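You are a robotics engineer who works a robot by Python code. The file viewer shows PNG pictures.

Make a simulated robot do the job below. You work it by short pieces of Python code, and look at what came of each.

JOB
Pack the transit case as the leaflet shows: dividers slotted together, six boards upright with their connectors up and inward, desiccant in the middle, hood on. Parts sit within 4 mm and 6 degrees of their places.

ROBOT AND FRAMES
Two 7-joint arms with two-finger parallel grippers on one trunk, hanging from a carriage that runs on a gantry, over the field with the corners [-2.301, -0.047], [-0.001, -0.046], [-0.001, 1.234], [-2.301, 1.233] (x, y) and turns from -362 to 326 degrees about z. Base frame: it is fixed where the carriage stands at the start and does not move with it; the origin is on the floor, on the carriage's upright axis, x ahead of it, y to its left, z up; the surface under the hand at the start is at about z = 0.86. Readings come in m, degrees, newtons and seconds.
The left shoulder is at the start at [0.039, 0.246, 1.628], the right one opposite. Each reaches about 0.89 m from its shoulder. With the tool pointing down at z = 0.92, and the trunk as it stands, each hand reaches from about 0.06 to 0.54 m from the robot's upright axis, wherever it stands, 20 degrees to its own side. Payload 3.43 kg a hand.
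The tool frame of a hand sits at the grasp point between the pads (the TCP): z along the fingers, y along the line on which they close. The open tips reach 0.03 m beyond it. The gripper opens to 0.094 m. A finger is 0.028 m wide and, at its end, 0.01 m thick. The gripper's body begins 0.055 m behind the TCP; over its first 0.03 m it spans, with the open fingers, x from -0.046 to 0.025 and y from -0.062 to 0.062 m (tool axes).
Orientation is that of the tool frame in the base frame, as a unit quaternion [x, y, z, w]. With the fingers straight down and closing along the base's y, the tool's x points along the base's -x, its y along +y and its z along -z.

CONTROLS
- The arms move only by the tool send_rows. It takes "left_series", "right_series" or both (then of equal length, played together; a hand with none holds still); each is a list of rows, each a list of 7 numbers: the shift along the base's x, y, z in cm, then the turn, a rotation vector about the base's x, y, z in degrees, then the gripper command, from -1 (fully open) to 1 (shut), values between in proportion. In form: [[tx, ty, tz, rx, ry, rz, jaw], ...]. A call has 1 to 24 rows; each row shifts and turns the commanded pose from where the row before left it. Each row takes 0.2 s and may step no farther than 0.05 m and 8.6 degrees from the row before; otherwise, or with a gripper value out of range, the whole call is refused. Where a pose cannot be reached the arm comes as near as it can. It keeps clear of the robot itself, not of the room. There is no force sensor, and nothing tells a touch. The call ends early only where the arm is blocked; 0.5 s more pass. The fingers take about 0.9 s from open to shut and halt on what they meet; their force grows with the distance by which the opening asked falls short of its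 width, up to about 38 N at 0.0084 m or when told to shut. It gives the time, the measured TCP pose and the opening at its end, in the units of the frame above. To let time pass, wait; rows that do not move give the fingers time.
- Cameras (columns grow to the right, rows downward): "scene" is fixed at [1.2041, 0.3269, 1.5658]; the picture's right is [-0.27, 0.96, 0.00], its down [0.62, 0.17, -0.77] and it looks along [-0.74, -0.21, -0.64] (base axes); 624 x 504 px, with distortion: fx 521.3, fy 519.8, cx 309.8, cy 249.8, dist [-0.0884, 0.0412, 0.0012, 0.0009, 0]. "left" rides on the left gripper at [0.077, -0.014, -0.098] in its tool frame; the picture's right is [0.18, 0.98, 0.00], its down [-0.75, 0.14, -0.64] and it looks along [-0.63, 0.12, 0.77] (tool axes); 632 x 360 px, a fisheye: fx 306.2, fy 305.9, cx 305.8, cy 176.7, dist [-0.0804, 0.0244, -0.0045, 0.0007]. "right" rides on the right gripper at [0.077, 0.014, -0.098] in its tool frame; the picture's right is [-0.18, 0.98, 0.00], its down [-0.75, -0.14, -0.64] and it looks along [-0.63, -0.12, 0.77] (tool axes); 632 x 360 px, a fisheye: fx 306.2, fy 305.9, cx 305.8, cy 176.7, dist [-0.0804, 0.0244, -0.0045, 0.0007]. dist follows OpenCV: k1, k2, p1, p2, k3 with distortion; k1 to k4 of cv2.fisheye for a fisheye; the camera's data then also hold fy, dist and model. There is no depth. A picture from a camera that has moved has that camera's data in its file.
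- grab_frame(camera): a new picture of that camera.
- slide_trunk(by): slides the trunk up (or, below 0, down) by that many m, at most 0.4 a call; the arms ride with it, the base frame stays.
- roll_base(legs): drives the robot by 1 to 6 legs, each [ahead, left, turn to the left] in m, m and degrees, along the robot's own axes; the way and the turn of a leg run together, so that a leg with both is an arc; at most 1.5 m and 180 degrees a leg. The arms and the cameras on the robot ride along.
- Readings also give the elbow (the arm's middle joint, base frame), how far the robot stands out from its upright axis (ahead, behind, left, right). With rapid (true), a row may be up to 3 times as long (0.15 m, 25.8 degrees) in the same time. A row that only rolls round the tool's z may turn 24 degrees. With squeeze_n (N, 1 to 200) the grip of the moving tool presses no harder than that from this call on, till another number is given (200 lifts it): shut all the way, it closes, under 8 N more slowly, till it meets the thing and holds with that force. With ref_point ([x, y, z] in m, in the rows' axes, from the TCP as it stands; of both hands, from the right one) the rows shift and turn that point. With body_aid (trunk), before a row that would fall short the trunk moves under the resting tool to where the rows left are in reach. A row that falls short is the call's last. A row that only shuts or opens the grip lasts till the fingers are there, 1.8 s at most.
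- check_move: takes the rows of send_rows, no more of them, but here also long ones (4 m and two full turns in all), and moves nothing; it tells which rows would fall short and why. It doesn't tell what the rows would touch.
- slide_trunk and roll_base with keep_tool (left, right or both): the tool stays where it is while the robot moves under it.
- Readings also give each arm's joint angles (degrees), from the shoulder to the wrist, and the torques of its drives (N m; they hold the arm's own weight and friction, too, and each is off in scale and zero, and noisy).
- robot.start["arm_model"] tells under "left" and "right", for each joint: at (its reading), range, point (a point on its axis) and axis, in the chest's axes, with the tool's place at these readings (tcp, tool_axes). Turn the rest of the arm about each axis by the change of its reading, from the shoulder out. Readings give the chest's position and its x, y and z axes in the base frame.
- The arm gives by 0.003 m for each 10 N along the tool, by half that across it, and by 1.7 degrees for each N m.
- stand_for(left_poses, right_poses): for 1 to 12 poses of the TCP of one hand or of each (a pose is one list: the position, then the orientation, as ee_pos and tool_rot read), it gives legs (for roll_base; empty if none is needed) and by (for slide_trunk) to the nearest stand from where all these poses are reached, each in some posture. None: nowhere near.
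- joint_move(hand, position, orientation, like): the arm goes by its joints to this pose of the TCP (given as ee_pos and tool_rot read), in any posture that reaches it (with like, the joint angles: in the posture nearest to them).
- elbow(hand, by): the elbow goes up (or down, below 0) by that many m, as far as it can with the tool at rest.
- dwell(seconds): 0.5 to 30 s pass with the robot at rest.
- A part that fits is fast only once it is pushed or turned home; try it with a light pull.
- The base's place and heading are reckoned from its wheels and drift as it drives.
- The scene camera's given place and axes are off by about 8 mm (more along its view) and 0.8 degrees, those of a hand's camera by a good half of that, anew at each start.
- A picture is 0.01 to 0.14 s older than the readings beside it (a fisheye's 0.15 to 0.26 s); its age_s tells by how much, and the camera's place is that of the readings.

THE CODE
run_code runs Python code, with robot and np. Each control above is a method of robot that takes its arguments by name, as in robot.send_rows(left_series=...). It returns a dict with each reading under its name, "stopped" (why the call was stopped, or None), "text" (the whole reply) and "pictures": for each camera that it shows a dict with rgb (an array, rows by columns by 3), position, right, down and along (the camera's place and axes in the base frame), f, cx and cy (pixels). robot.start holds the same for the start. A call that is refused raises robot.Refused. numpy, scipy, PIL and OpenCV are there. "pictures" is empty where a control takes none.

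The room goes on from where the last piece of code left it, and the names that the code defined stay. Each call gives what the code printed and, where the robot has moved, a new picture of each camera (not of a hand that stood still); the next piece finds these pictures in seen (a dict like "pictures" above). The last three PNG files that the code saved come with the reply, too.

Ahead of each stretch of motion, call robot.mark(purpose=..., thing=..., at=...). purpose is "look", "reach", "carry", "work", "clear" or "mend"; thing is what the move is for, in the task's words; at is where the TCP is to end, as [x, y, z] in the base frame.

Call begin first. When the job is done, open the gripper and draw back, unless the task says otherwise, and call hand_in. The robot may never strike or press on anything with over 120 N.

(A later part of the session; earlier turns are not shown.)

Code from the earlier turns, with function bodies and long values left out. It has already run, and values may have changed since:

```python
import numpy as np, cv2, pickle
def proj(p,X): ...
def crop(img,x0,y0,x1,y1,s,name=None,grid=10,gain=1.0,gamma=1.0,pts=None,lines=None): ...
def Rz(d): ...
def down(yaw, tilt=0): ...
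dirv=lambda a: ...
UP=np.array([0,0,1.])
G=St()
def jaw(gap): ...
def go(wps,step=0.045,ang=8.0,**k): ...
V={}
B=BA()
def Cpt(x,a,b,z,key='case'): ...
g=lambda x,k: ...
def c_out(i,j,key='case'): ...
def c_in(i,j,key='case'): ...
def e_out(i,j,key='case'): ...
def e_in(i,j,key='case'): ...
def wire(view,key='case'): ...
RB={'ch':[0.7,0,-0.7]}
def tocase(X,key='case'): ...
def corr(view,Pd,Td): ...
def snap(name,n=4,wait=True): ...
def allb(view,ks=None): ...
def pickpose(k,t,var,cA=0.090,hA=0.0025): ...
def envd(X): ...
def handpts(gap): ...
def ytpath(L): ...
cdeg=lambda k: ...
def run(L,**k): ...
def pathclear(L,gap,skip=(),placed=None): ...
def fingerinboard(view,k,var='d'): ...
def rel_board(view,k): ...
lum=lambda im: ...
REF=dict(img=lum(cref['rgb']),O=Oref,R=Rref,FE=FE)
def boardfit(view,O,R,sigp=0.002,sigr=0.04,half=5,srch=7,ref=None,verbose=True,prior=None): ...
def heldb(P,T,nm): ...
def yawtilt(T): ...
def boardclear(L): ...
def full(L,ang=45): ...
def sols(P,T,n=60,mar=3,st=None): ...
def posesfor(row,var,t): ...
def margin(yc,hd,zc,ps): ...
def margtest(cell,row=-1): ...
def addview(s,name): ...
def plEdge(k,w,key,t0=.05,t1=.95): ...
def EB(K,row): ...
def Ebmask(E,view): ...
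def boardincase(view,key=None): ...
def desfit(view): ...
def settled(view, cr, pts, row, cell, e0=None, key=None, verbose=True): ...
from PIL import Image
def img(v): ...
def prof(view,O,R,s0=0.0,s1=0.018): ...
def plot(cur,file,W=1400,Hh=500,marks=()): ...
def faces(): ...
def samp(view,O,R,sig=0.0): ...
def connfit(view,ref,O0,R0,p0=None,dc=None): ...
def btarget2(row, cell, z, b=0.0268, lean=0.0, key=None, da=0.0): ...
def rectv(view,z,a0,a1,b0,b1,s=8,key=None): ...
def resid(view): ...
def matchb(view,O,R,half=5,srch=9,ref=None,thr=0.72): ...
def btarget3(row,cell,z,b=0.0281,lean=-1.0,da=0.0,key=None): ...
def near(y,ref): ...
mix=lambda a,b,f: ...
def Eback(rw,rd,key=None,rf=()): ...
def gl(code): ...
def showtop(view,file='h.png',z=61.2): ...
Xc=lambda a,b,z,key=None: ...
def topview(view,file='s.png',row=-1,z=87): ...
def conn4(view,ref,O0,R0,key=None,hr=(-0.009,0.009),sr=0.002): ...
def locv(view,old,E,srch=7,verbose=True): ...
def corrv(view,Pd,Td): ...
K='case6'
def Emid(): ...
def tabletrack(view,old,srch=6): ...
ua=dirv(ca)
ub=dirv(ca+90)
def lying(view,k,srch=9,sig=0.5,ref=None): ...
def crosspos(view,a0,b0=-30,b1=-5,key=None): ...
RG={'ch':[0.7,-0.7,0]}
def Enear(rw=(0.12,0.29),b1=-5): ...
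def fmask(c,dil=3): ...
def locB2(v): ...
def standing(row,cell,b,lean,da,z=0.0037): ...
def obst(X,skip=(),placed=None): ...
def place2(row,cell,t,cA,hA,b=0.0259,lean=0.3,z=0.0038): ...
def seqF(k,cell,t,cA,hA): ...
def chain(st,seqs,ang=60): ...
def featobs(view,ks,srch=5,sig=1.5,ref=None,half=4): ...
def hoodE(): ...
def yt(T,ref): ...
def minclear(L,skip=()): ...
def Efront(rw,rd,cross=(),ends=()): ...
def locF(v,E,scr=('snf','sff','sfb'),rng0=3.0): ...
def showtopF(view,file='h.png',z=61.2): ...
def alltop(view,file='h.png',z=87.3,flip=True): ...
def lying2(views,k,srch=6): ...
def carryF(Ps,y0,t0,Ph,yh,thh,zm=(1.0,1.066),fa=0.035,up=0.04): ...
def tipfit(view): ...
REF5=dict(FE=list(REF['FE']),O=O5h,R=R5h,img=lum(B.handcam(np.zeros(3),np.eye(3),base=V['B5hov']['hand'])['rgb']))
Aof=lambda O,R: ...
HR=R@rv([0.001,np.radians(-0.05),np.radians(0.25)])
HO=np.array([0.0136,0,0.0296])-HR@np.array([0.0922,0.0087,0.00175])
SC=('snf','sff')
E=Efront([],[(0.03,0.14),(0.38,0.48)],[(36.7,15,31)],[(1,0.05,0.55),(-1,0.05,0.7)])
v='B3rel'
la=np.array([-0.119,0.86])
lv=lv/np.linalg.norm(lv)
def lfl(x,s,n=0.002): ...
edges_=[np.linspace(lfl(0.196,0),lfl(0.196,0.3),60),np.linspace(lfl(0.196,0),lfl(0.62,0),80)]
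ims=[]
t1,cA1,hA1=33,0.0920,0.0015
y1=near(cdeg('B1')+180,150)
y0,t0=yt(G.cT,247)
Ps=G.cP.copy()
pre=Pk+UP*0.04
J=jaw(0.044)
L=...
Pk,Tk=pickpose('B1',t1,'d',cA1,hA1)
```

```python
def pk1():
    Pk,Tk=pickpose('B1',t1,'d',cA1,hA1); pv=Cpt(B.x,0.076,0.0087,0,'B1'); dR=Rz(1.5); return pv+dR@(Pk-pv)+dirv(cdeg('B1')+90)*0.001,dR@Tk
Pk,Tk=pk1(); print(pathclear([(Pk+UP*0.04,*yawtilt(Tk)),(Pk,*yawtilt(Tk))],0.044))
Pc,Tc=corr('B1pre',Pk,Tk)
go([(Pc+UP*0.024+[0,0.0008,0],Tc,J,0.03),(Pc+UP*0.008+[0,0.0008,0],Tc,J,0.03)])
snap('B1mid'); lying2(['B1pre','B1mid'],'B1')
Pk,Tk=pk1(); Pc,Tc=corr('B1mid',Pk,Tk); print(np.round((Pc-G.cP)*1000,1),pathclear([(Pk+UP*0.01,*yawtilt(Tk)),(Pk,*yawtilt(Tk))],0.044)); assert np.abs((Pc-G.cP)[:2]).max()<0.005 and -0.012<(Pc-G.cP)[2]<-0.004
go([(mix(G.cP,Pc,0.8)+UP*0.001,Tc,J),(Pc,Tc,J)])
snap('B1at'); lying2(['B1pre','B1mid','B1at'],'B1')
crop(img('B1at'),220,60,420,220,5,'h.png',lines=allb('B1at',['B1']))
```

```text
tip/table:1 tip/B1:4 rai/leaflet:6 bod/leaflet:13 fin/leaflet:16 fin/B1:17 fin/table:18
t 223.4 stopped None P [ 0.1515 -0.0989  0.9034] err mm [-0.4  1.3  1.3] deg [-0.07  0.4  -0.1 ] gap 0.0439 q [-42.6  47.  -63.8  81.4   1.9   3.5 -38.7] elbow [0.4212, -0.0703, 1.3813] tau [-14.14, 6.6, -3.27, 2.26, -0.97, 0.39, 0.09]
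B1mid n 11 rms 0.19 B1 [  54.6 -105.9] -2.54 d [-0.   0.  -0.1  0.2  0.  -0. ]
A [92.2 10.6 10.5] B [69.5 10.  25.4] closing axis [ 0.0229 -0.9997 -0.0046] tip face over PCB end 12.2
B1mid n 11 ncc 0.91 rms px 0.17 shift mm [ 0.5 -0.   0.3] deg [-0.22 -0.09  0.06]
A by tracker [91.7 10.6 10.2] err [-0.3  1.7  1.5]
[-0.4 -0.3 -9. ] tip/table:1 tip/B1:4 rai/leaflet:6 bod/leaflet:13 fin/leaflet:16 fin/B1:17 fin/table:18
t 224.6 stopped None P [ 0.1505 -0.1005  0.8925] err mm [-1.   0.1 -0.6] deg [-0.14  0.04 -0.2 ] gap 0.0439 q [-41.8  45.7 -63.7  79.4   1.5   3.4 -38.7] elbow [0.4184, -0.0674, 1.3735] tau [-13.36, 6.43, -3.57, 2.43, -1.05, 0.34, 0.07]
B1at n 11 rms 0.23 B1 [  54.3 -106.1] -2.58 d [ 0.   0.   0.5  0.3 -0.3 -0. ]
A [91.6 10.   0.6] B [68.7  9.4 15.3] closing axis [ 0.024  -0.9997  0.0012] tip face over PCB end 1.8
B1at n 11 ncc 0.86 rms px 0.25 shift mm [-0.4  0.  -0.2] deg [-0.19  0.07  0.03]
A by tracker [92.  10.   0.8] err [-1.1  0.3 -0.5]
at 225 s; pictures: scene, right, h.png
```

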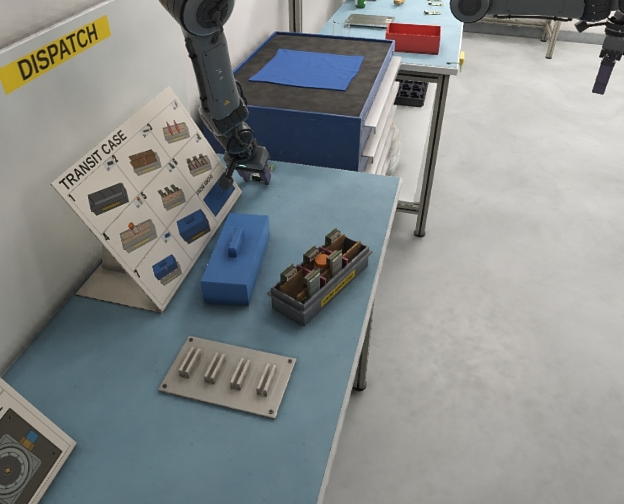

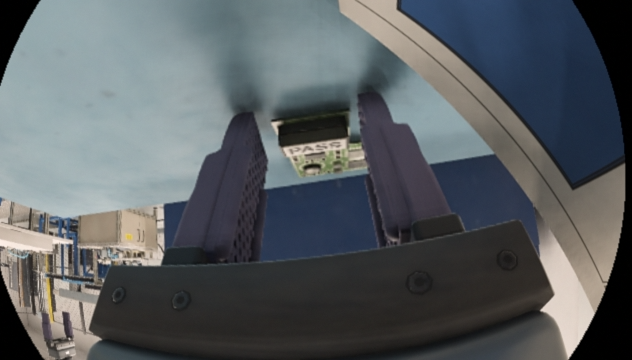

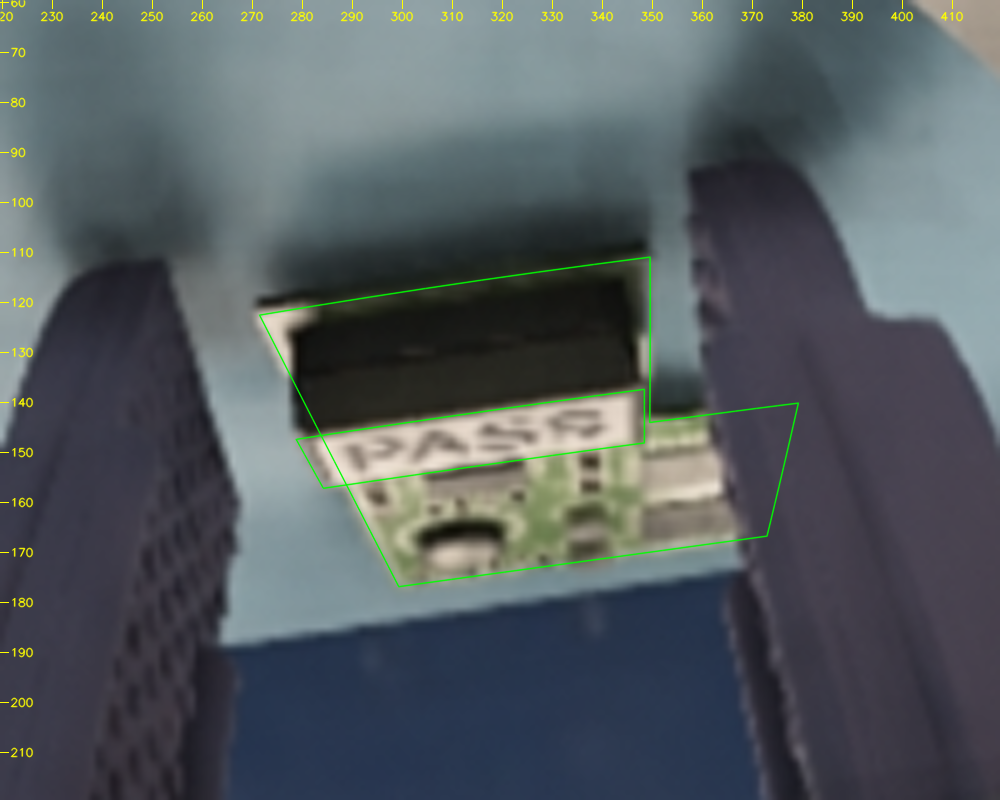

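```python
O0,R0=rel_board('B1at','B1'); REF1=dict(FE=list(REF['FE']),O=O0,R=R0,img=lum(B.handcam(np.zeros(3),np.eye(3),base=V['B1at']['hand'])['rgb']))
go([(G.cP,G.cT,1.0)],squeeze_n=22)
pitch=lambda R:round(np.degrees(np.arctan2(-R[2,0],R[0,0])),2)
snap('B1grip',wait=False); HO,HR=boardfit('B1grip',O0+R0@[0,0.001,0],R0,ref=REF1); print('A',Aof(HO,HR),pitch(R0),pitch(HR),G.gap)
G.hold='B1'; G.onTable.discard('B1')
Ph,Th=btarget3(1,-1,0.069,0.0280,-0.6,da=-0.0003); yh,thh=yt(Th,247); y0,t0=yt(G.cT,180); Ps=G.cP.copy()
P1=Ps+UP*0.035+[0,0.004,0]
L=[(Ps,y0,t0),(P1,y0,t0,1.0,0.02)]+carryF(P1,y0,t0,Ph,yh,thh,zm=(0.985,1.045),fa=0.03,up=0.03)[1:]
Pe,Te=btarget3(1,-1,0.0042,0.0259,-0.4); ye,te_=yt(Te,247)
print(len(ytpath(L)),minclear(L[1:-1]),minclear(L[-2:]),pathclear(L[:2],0.03),'|',pathclear(L[1:],0.03),full(L+[(Pe,ye,te_)],15))
for gp in (0.03,0.04): print({k_:round(d.min()*1000,1) for k_,d in obst(np.vstack(list(handpts(gp).values()))@Te.T+Pe).items() if d.min()<0.02})
crop(img('B1grip'),220,60,420,220,5,'h.png')
```

```text
t 226.9 stopped None P [ 0.1505 -0.1005  0.8926] err mm [-1.   0.1 -0.5] deg [-0.17  0.04 -0.31] gap 0.0301 q [-41.8  45.7 -63.7  79.5   1.6   3.3 -38.7] elbow [0.4184, -0.0674, 1.3735] tau [-14.26, 6.66, -3.65, 2.11, -0.89, 0.4, -0.01]
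B1grip n 11 ncc 0.88 rms px 0.39 shift mm [ 0.6 -0.2  0.3] deg [0.17 0.11 1.17]
A [91.   8.8  0.3] 32.63 32.52 0.0301
19 {'case': 22, 'p-1-1': 15, 'p10': 22} {'case': 7, 'p10': 17} rai/leaflet:16 tip/table:18 |  every row is in reach
{'case': np.float64(10.8), 'p-1-1': np.float64(4.5)}
{'case': np.float64(10.8), 'p-1-1': np.float64(4.5)}
at 227 s; pictures: scene, right, h.png
```

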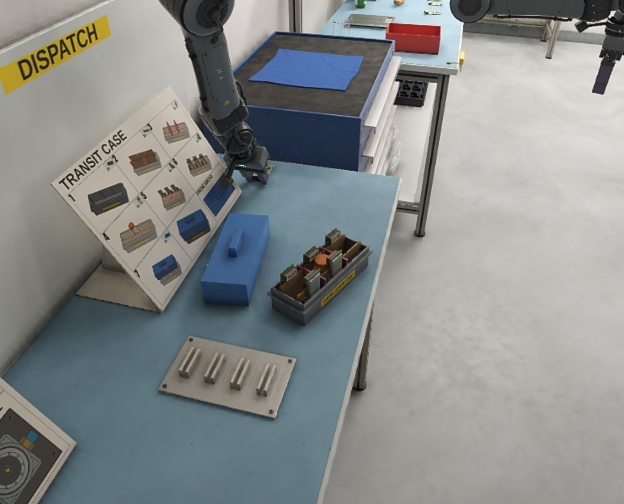

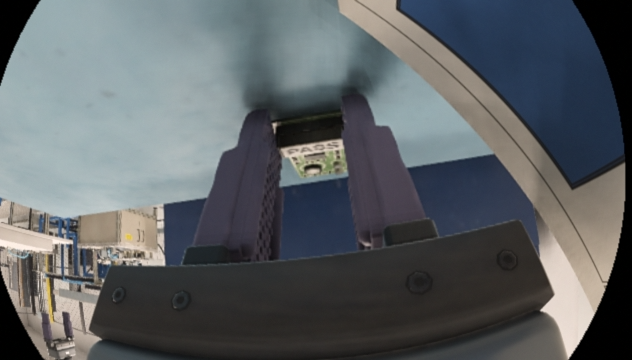

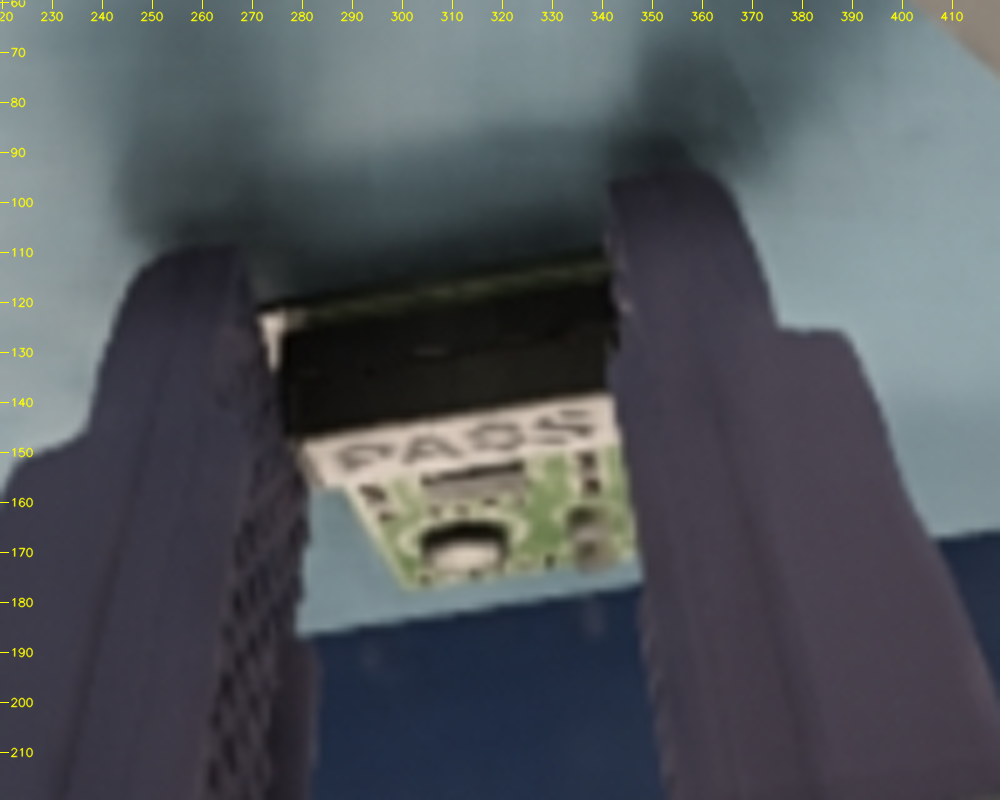

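```python
HO=np.array([0.0136,0,0.0296])-HR@np.array([0.0916,0.0088,0.0006]); HOg,HRg=HO.copy(),HR.copy()
robot.mark(purpose='carry',thing='board',at=[float(v_) for v_ in Pe])
run(L)
v='B1hov'; snap(v)
for rf in (REF1,REF,REF5):
    O,R=boardfit(v,HO,HR,ref=rf); print('   ',Aof(O,R),pitch(R))
E=Efront([],[(0.38,0.55)],[(-32.2,-10,12)],[(1,0.05,0.6)]); crop(img(v),0,0,632,360,2,'h.png',grid=50,lines=wire(v,K)); tipfit(v)
```

```text
t 231.2 stopped None P [0.3977 0.1828 1.0264] err mm [-0.6  1.8  1.8] deg [-0.12  0.17 -0.29] gap 0.0301 q [ -40.9   56.4  -61.2  100.6   71.5   -4.8 -128.9] elbow [0.4701, -0.0429, 1.4083] tau [-7.92, 8.01, -0.52, 3.42, 1.39, 0.53, -0.06]
B1hov n 6 ncc 0.85 rms px 0.17 shift mm [0.8 0.  0.4] deg [ 0.09 -0.03  0.08]
    [90.8  8.7  0.2] 32.56
B1hov n 7 ncc 0.86 rms px 0.23 shift mm [-0.2  0.2 -0. ] deg [ 0.28 -0.17 -0.22]
    [91.8  8.7  0.6] 32.69
B1hov n 12 ncc 0.90 rms px 0.22 shift mm [-0.4  0.2 -0.2] deg [-0.32  0.12  0.29]
    [92.1  8.6  0.9] 32.4
at 232 s; pictures: scene, right, h.png, t.png
```

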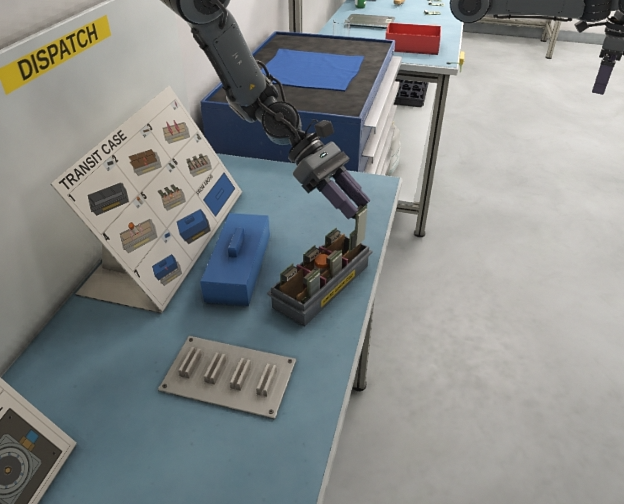

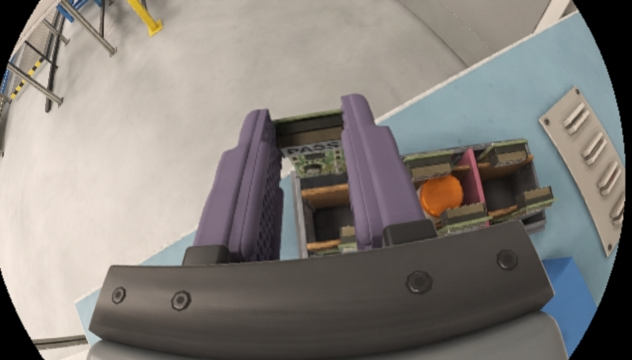

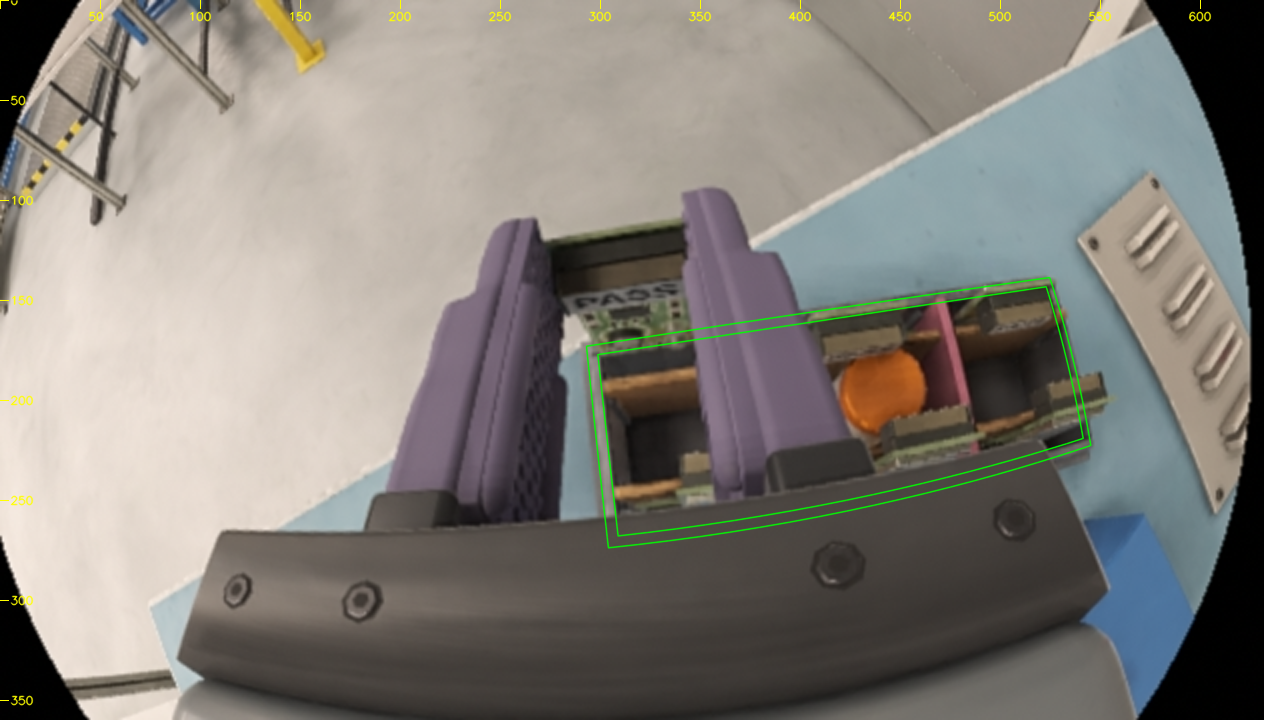

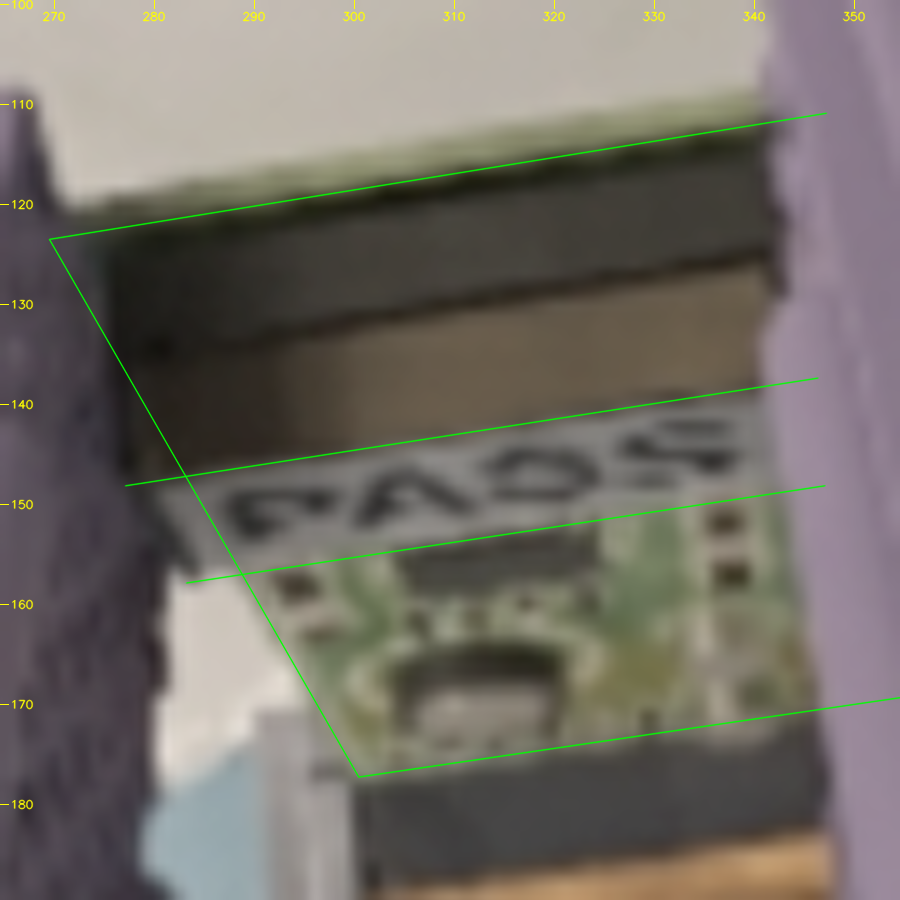

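```python
def E1():
    E=Efront([],[(0.03,0.22)],[(36.7,-10,14)],[(1,0.05,0.5)]); E.append(('ni',e_in(-1,1,K),e_in(-1,-1,K),{'t0':0.3,'t1':0.7})); E.append(('fo',c_out(-1,1,K),c_out(1,1,K),{**RB,'t0':0.62,'t1':0.95})); return E
E=E1(); locF(v,E,SC); bc=boardincase(v); alltop(v,'s.png'); showtopF(v,'t.png')
assert 25.5<bc[:2,1].mean()<31.5 and abs(bc[:2,0].mean()+68.5)<3.5 and np.abs(B.x['d_'+v][:3]).max()<0.003
W=[corr('B1hov',*btarget3(1,-1,z,b,l,da=-0.0003)) for z,b,l in ((0.058,0.0276,-0.5),(0.022,0.0274,-0.5),(0.0105,0.0268,-0.5))]
go([(W[0][0],W[0][1],1.0,0.012),(W[1][0],W[1][1],1.0,0.012),(W[2][0],W[2][1],1.0,0.006)])
v='B1low'; snap(v); crop(img(v),232,70,632,290,3.3,'h.png',grid=20,lines=wire(v,K))
```

```text
snf [545.6 121.6] [0.4 0.2]
sff [576.4  91.2] [0.8 0. ]
d_B1hov [-0.4  0.4 -1.3  1.1  0.2 -2.2] +- [0.2 0.3 0.3 2.5 1.8 1.3]
B1hov E:rL2t10.0 8 mean 0.23 sd 0.10
B1hov E:x37 6 mean 0.02 sd 0.08
B1hov E:end1 8 mean -0.12 sd 0.49
B1hov E:ni 8 mean 0.04 sd 0.15
B1hov E:fo 12 mean -0.45 sd 0.39
PCB corners (bottom +s, bottom -s, top +s): [[-96.9, 29.1, 68.7], [-45.0, 28.7, 68.5], [-96.5, 30.2, 152.3]]
t 233.3 stopped None P [0.3988 0.1797 0.9655] err mm [-0.5  2.  -0.8] deg [-0.29  0.05 -0.08] gap 0.0301 q [ -36.5   48.1  -60.4   85.5   66.9   -0.8 -123.9] elbow [0.4346, -0.0423, 1.3663] tau [-8.64, 8.09, -0.02, 2.09, 1.49, 0.6, 0.03]
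at 234 s; pictures: scene, right, s.png, t.png, h.png
```

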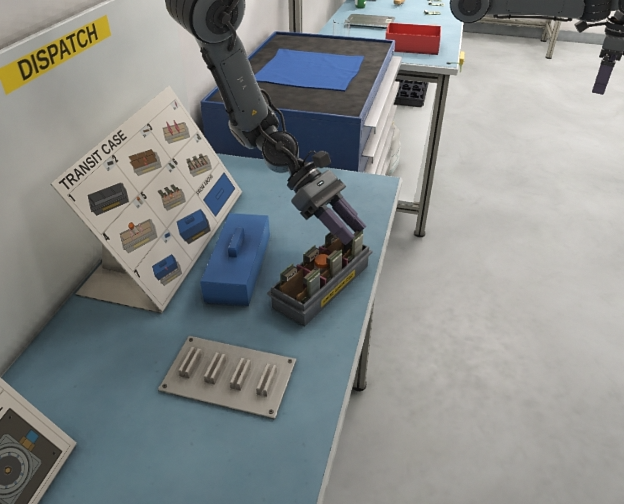

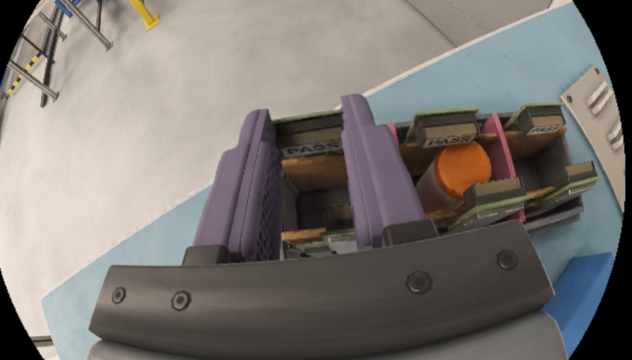

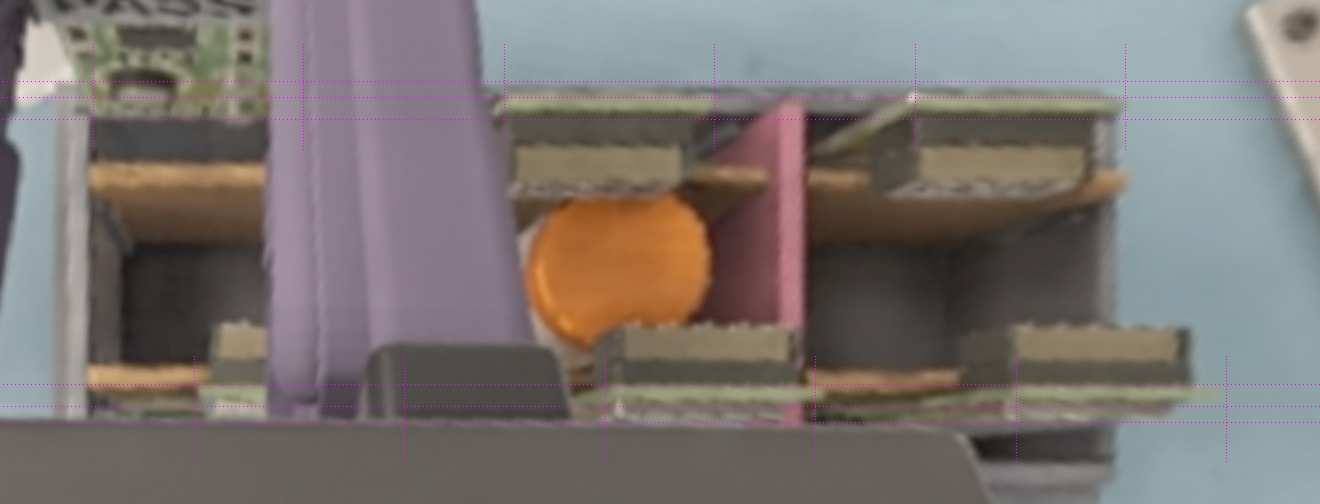

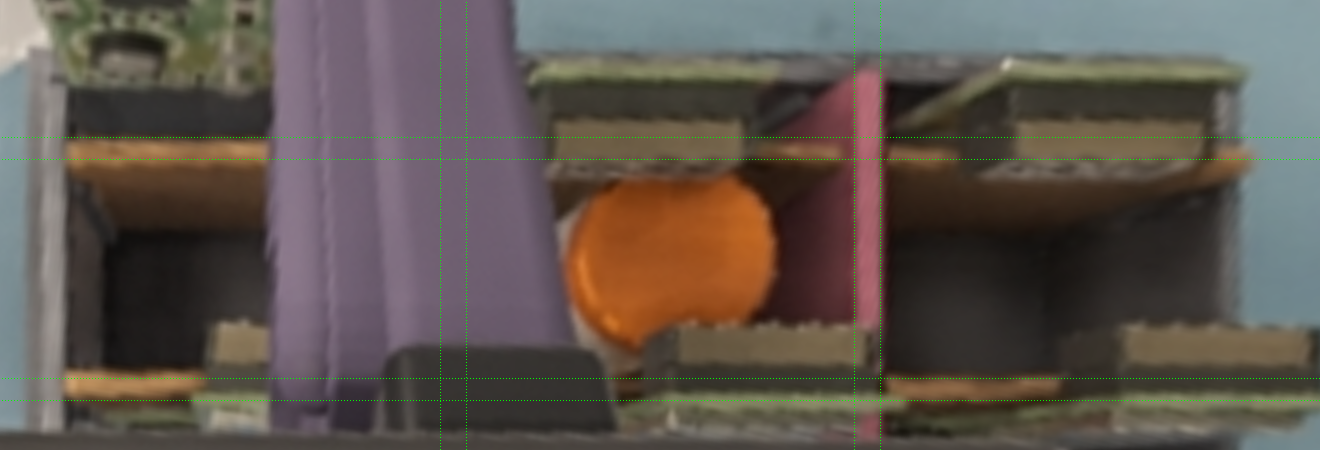

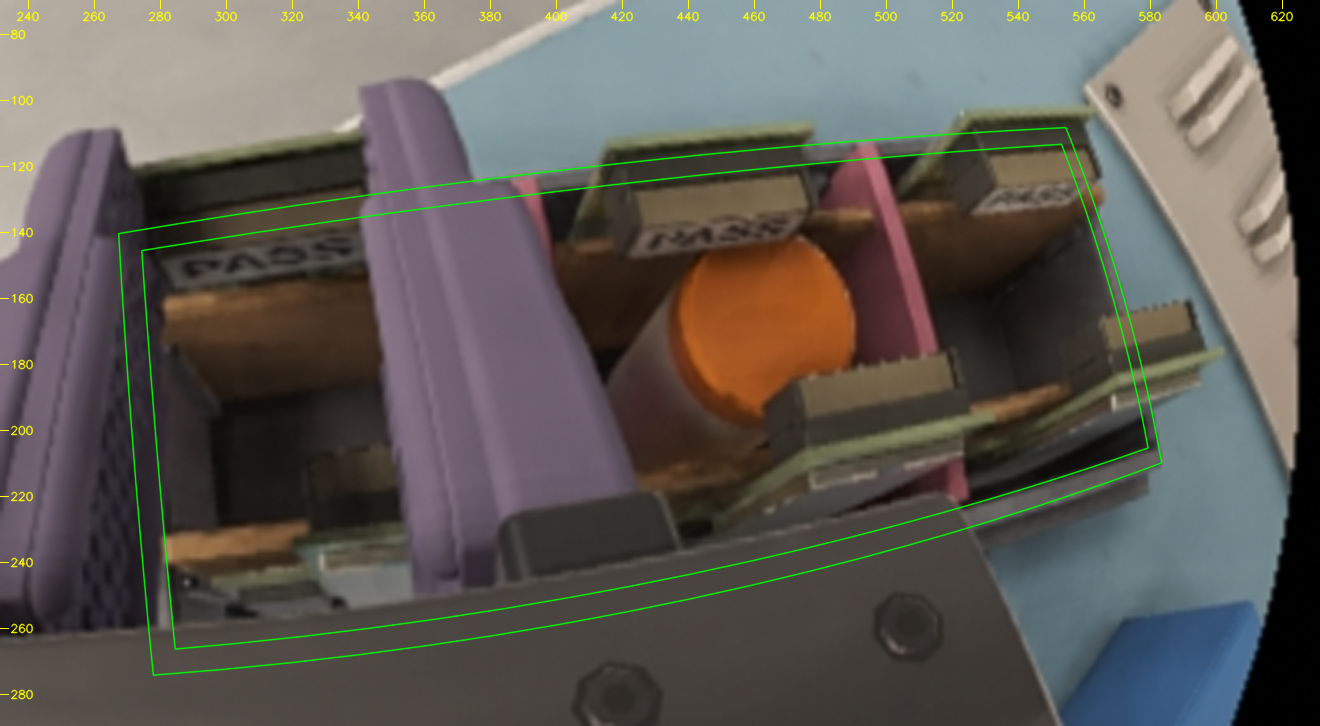

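```python
E=[plEdge('rL2',1,K,0.02,0.2),plEdge('rL1',1,K,0.02,0.13),('xf',Xc(36.7,-10,62.3),Xc(36.7,20,62.3),RG),('xn',Xc(-32.2,22,62.3),Xc(-32.2,32,62.3),RG),('end1',e_out(1,1,K),e_out(1,-1,K),{**RB,'t0':0.35,'t1':0.55}),
   ('bi',c_in(-1,-1,K),c_in(1,-1,K),{'t0':0.7,'t1':0.95}),('fo',c_out(-1,1,K),c_out(1,1,K),{**RB,'t0':0.6,'t1':0.75})]
SC=('snf',); locF(v,E,SC); boardincase(v); _=conn4(v,'B1hov',HO,HR,hr=(-0.002,0.002)); alltop(v); showtopF(v,'t.png')
```

```text
snf [569.3  98.5] [-0.1  0.2]
d_B1low [-0.4 -0.3  1.7  3.2  4.2  4.5] +- [0.2 0.2 0.4 2.3 1.9 1. ]
B1low E:rL2t10.0 10 mean 0.83 sd 0.26
B1low E:rL1t10.0 8 mean -0.88 sd 0.25
B1low E:xf 8 mean 0.14 sd 0.11
B1low E:xn 3 mean -0.25 sd 0.13
B1low E:end1 5 mean -0.11 sd 0.07
B1low E:bi 9 mean 0.29 sd 0.19
B1low E:fo 5 mean -0.12 sd 0.20
PCB corners (bottom +s, bottom -s, top +s): [[-93.9, 26.5, 10.8], [-42.0, 27.0, 10.6], [-93.6, 27.3, 94.3]]
B1low shift [0.17 0.01 0.03] deg [-0.08 -0.42] rms 0.19 foot [-67.9  27.2  10.9] top [-67.6  27.4  94.5] lean(in) -0.1
at 234 s; pictures: h.png, t.png
```

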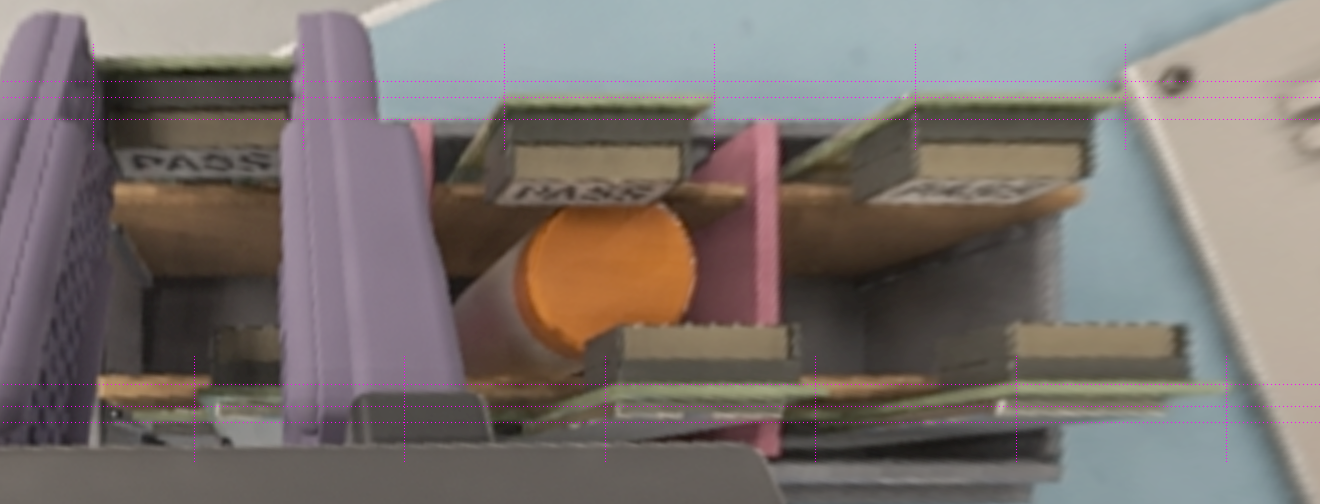

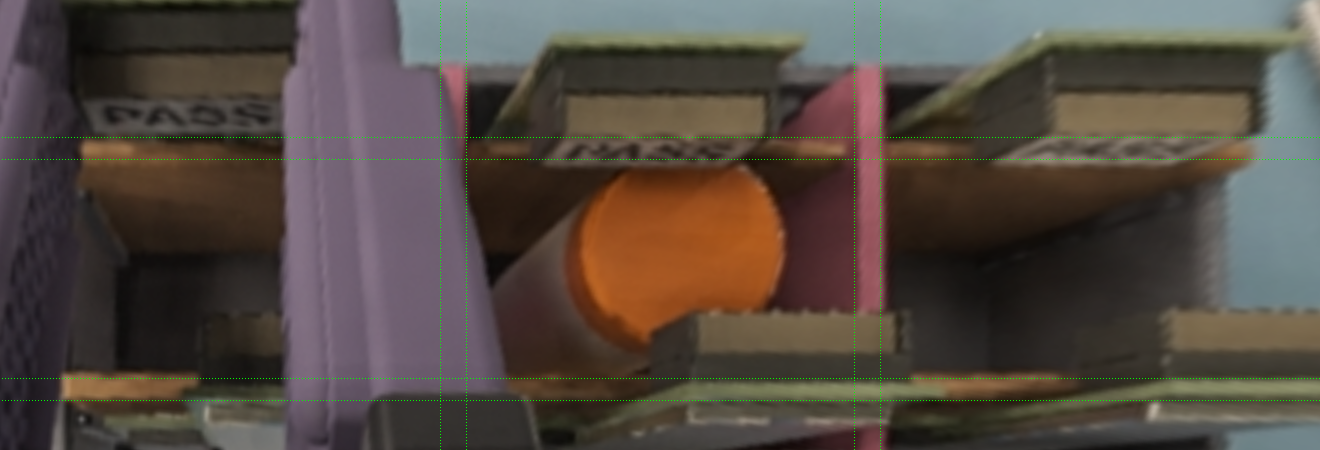

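```python
Pc,Tc=corr('B1low',*btarget3(1,-1,0.0042,0.0254,-0.3,da=-0.0003)); print(np.round(np.array([ua,ub,UP])@(Pc-G.cP)*1000,1))
go([(mix(G.cP,Pc,0.75)+UP*0.0015,Tc,1.0),(Pc,Tc,1.0)])
v='B1home'; snap(v); locF(v,E,SC); boardincase(v); _=conn4(v,'B1low',HO,HR,hr=(-0.002,0.002)); alltop(v)
```

```text
[-1.2 -1.6 -6.6]
t 234.6 stopped None P [0.3978 0.1783 0.9592] err mm [ 0.2  1.6 -0.5] deg [-0.07 -0.11  0.07] gap 0.0301 q [ -36.1   46.5  -60.2   83.4   67.3   -0.3 -123.7] elbow [0.4299, -0.0442, 1.3623] tau [-9.24, 7.65, -0.38, 1.9, 0.91, 0.38, -0.07]
snf [569.5  94.6] [-0.7 -0.4]
d_B1home [ 0.3 -1.4 -0.   0.4 -0.2  7.3] +- [0.2 0.1 0.4 2.4 2.  1. ]
B1home E:rL1t10.0 8 mean -0.18 sd 0.32
B1home E:xf 9 mean -0.01 sd 0.17
B1home E:xn 4 mean -0.04 sd 0.05
B1home E:end1 5 mean -0.13 sd 0.06
B1home E:bi 10 mean 0.12 sd 0.29
B1home E:fo 6 mean 0.23 sd 0.18
PCB corners (bottom +s, bottom -s, top +s): [[-92.7, 25.6, 3.5], [-40.8, 25.7, 4.0], [-93.4, 25.5, 87.1]]
B1home shift [-0.   -0.02  0.01] deg [-0.03  0.12] rms 0.11 foot [-66.7  25.5   3.8] top [-67.4  25.6  87.4] lean(in) -0.1
at 235 s; pictures: scene, right, h.png
```

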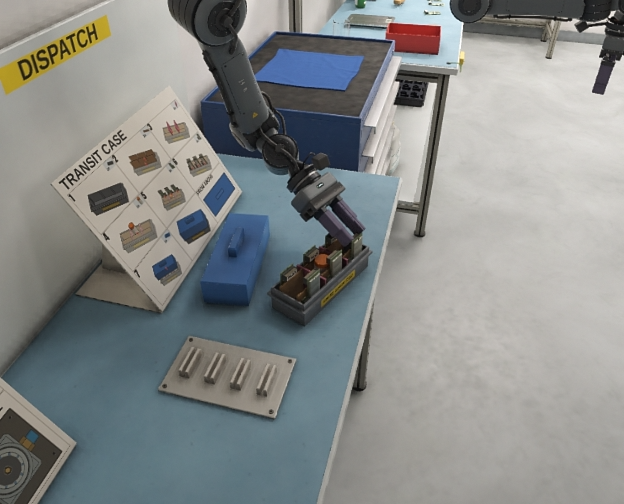

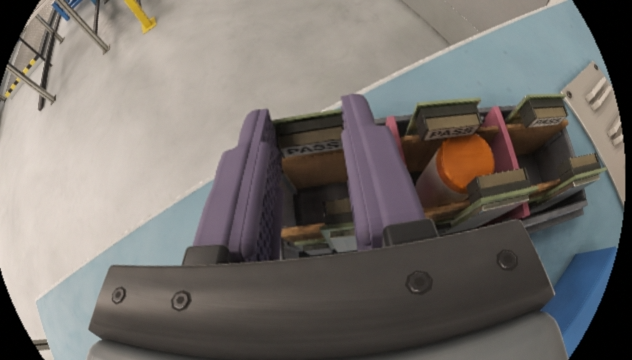

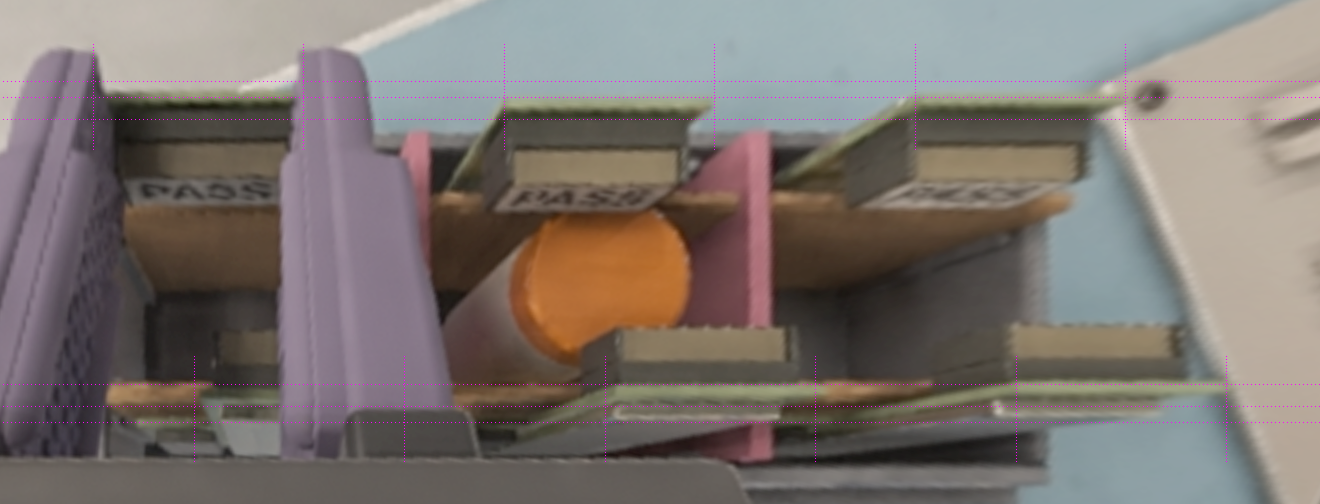

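```python
robot.mark(purpose='clear',thing='board (near cell of the front row)',at=[float(v_) for v_ in G.cP+UP*0.03])
go([(G.cP,G.cT,jaw(0.040))])
v='B1rel'; snap(v); locF(v,E,SC); _=conn4(v,'B1home',HO,HR); alltop(v)
```

```text
t 235.9 stopped None P [0.3969 0.1783 0.96  ] err mm [-0.7  1.6  0.3] deg [-0.2   0.18 -0.06] gap 0.0398 q [ -36.1   46.5  -60.2   83.4   67.    -0.3 -123.3] elbow [0.4288, -0.0416, 1.3612] tau [-8.38, 8.28, -0.01, 2.61, 1.43, 0.41, 0.06]
snf [571.2  93. ] [-0.6 -1. ]
d_B1rel [ 0.2 -1.6  0.5  1.2  3.3  6.3] +- [0.3 0.2 0.4 2.4 1.9 1. ]
B1rel E:rL2t10.0 6 mean 0.47 sd 0.07
B1rel E:rL1t10.0 8 mean -0.56 sd 0.40
B1rel E:xf 9 mean -0.05 sd 0.13
B1rel E:end1 5 mean -0.14 sd 0.05
B1rel E:bi 11 mean 0.33 sd 0.18
B1rel E:fo 6 mean -0.16 sd 0.21
B1rel shift [ 0.55 -1.15  1.71] deg [-0.03 -1.54] rms 0.50 foot [-67.4  25.    4.5] top [-67.3  23.2  88.1] lean(in) 1.3
at 236 s; pictures: scene, right, h.png
```

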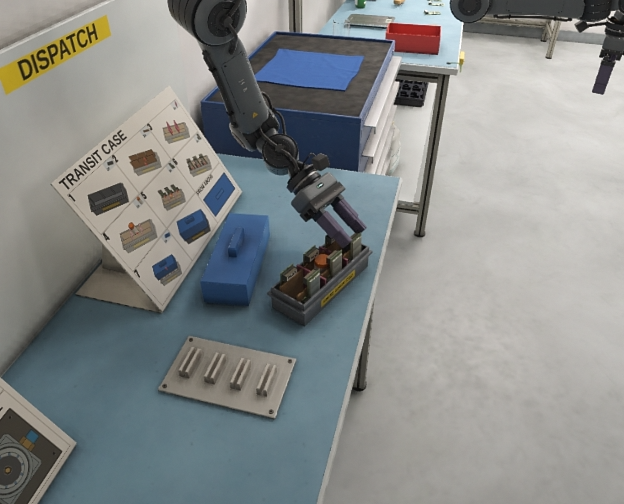

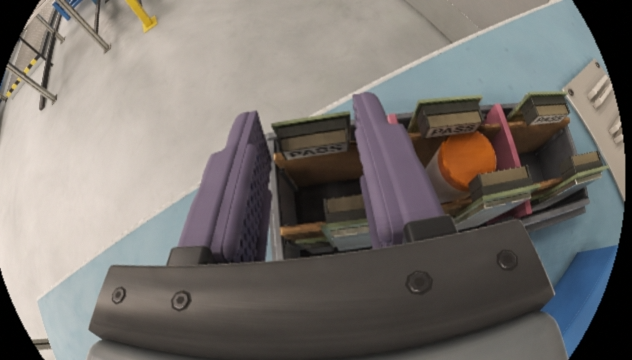

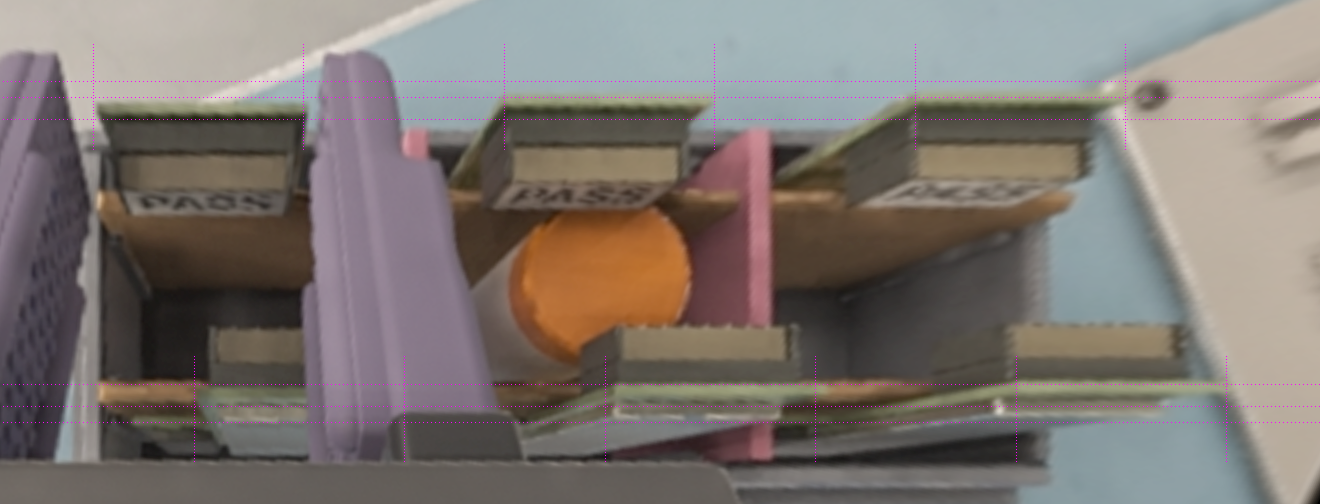

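```python
G.placed.append((1,-1)); G.hold=None; G.pl[(1,-1)]=(0.0255,1.0,0.0006)
cc=B.handcam(np.zeros(3),np.eye(3),base=V['B1rel']['hand']); pc_=cc['position']
yi,ti=238,-21; Ti=down(yi,ti); Pi=Cpt(B.x,0.0,0.003,0.255,K)-Ti@pc_; print(Pi,tocase(Pi,K))
hx=B.x['hood']; hy=np.degrees(hx[2]); Hp0=np.r_[hx[:2],g(B.x,'zT')+g(B.x,'hH')+0.0035+0.030]
y0,t0=yt(G.cT,247); Ps=G.cP.copy(); J=jaw(0.040)
L=[(Ps,y0,t0),(Ps+UP*0.008,y0,t0,J,0.01),(Ps+UP*0.032,y0,t0,J,0.025),(mix(Ps,Pi,0.5)+UP*0.028,mix(y0,yi,0.5),mix(t0,ti,0.4),J),(Pi,yi,ti,J)]
L2=[(Pi,yi,ti),(np.r_[mix(Pi,Hp0,0.4)[:2],Pi[2]+0.005],mix(yi,hy+180,0.5),ti*0.5,J),(Hp0+UP*0.045,hy+180,0,J)]
print(len(ytpath(L)),pathclear(L[2:],0.04),'|',pathclear(L2,0.04),'|',full(L+L2[1:]+[(Hp0,hy+180,0)],15))
c=B.handcam(Pi,Ti,base=V['B1rel']['hand']); im=img('B1rel').copy(); im[~fmask(B.cam('B1rel'),0)]=200
crop(im,0,0,632,360,2,'h.png',grid=50,lines=[proj(c,np.vstack([np.linspace(Cpt(B.x,a0,b0,z,K),Cpt(B.x,a1,b1,z,K),20)])) for a0,b0,a1,b1,z in [(-.105,.039,.105,.039,.051),(-.105,-.039,.105,-.039,.051),(-.105,-.039,-.105,.039,.051),(.105,-.039,.105,.039,.051),(-.095,.025,.08,.025,.087),(-.08,-.025,.095,-.025,.087)]])
```

```text
[0.444  0.1316 1.0086] [-0.0162 -0.0281  0.1488]
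7  |  | every row is in reach
at 236 s; pictures: scene, h.png
```

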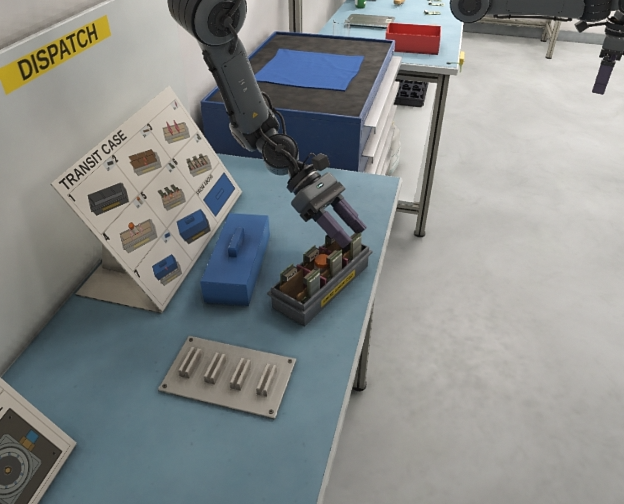

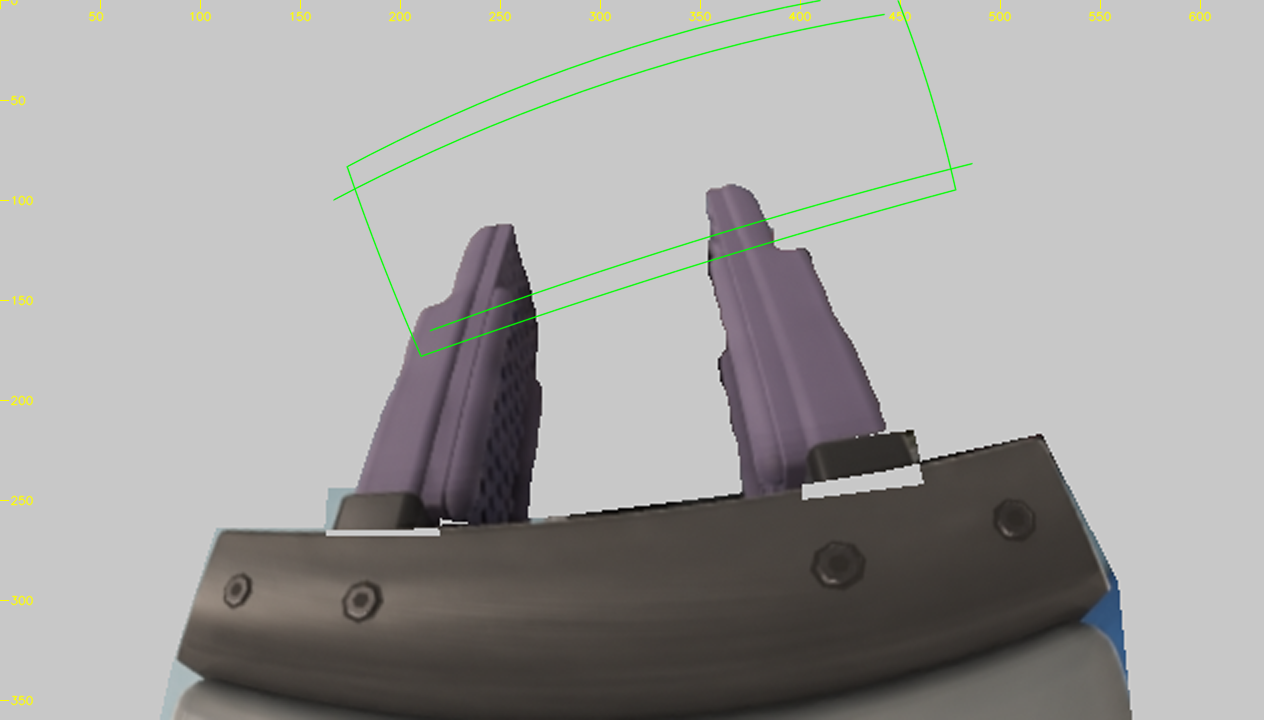

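```python
yi,ti=246,-22; Ti=down(yi,ti); Pi=Cpt(B.x,0.0,0.003,0.252,K)-Ti@pc_
L=[(Ps,y0,t0),(Ps+UP*0.008,y0,t0,J,0.01),(Ps+UP*0.032,y0,t0,J,0.025),(mix(Ps,Pi,0.5)+UP*0.028,mix(y0,yi,0.5),mix(t0,ti,0.4),J),(Pi,yi,ti,J)]
pcs=pathclear(L[2:],0.04); print(pcs); assert pcs==''
robot.mark(purpose='reach',thing='hood',at=[float(v_) for v_ in Hp0])
run(L)
v='insp'; snap(v,n=12)
crop(img(v),140,0,520,200,3.5,'h.png',grid=20,lines=wire(v,K))
```

```text
t 238.3 stopped None P [0.4468 0.1312 1.0034] err mm [-1.4  1.5 -1.6] deg [-0.42 -0.01  0.12] gap 0.0398 q [ -40.3   80.8  -58.2  111.9   34.2  -26.2 -102.4] elbow [0.5524, 0.0232, 1.5034] tau [-3.61, 11.24, -0.12, 2.47, 0.57, 0.07, 0.05]
at 239 s; pictures: scene, right, h.png
```

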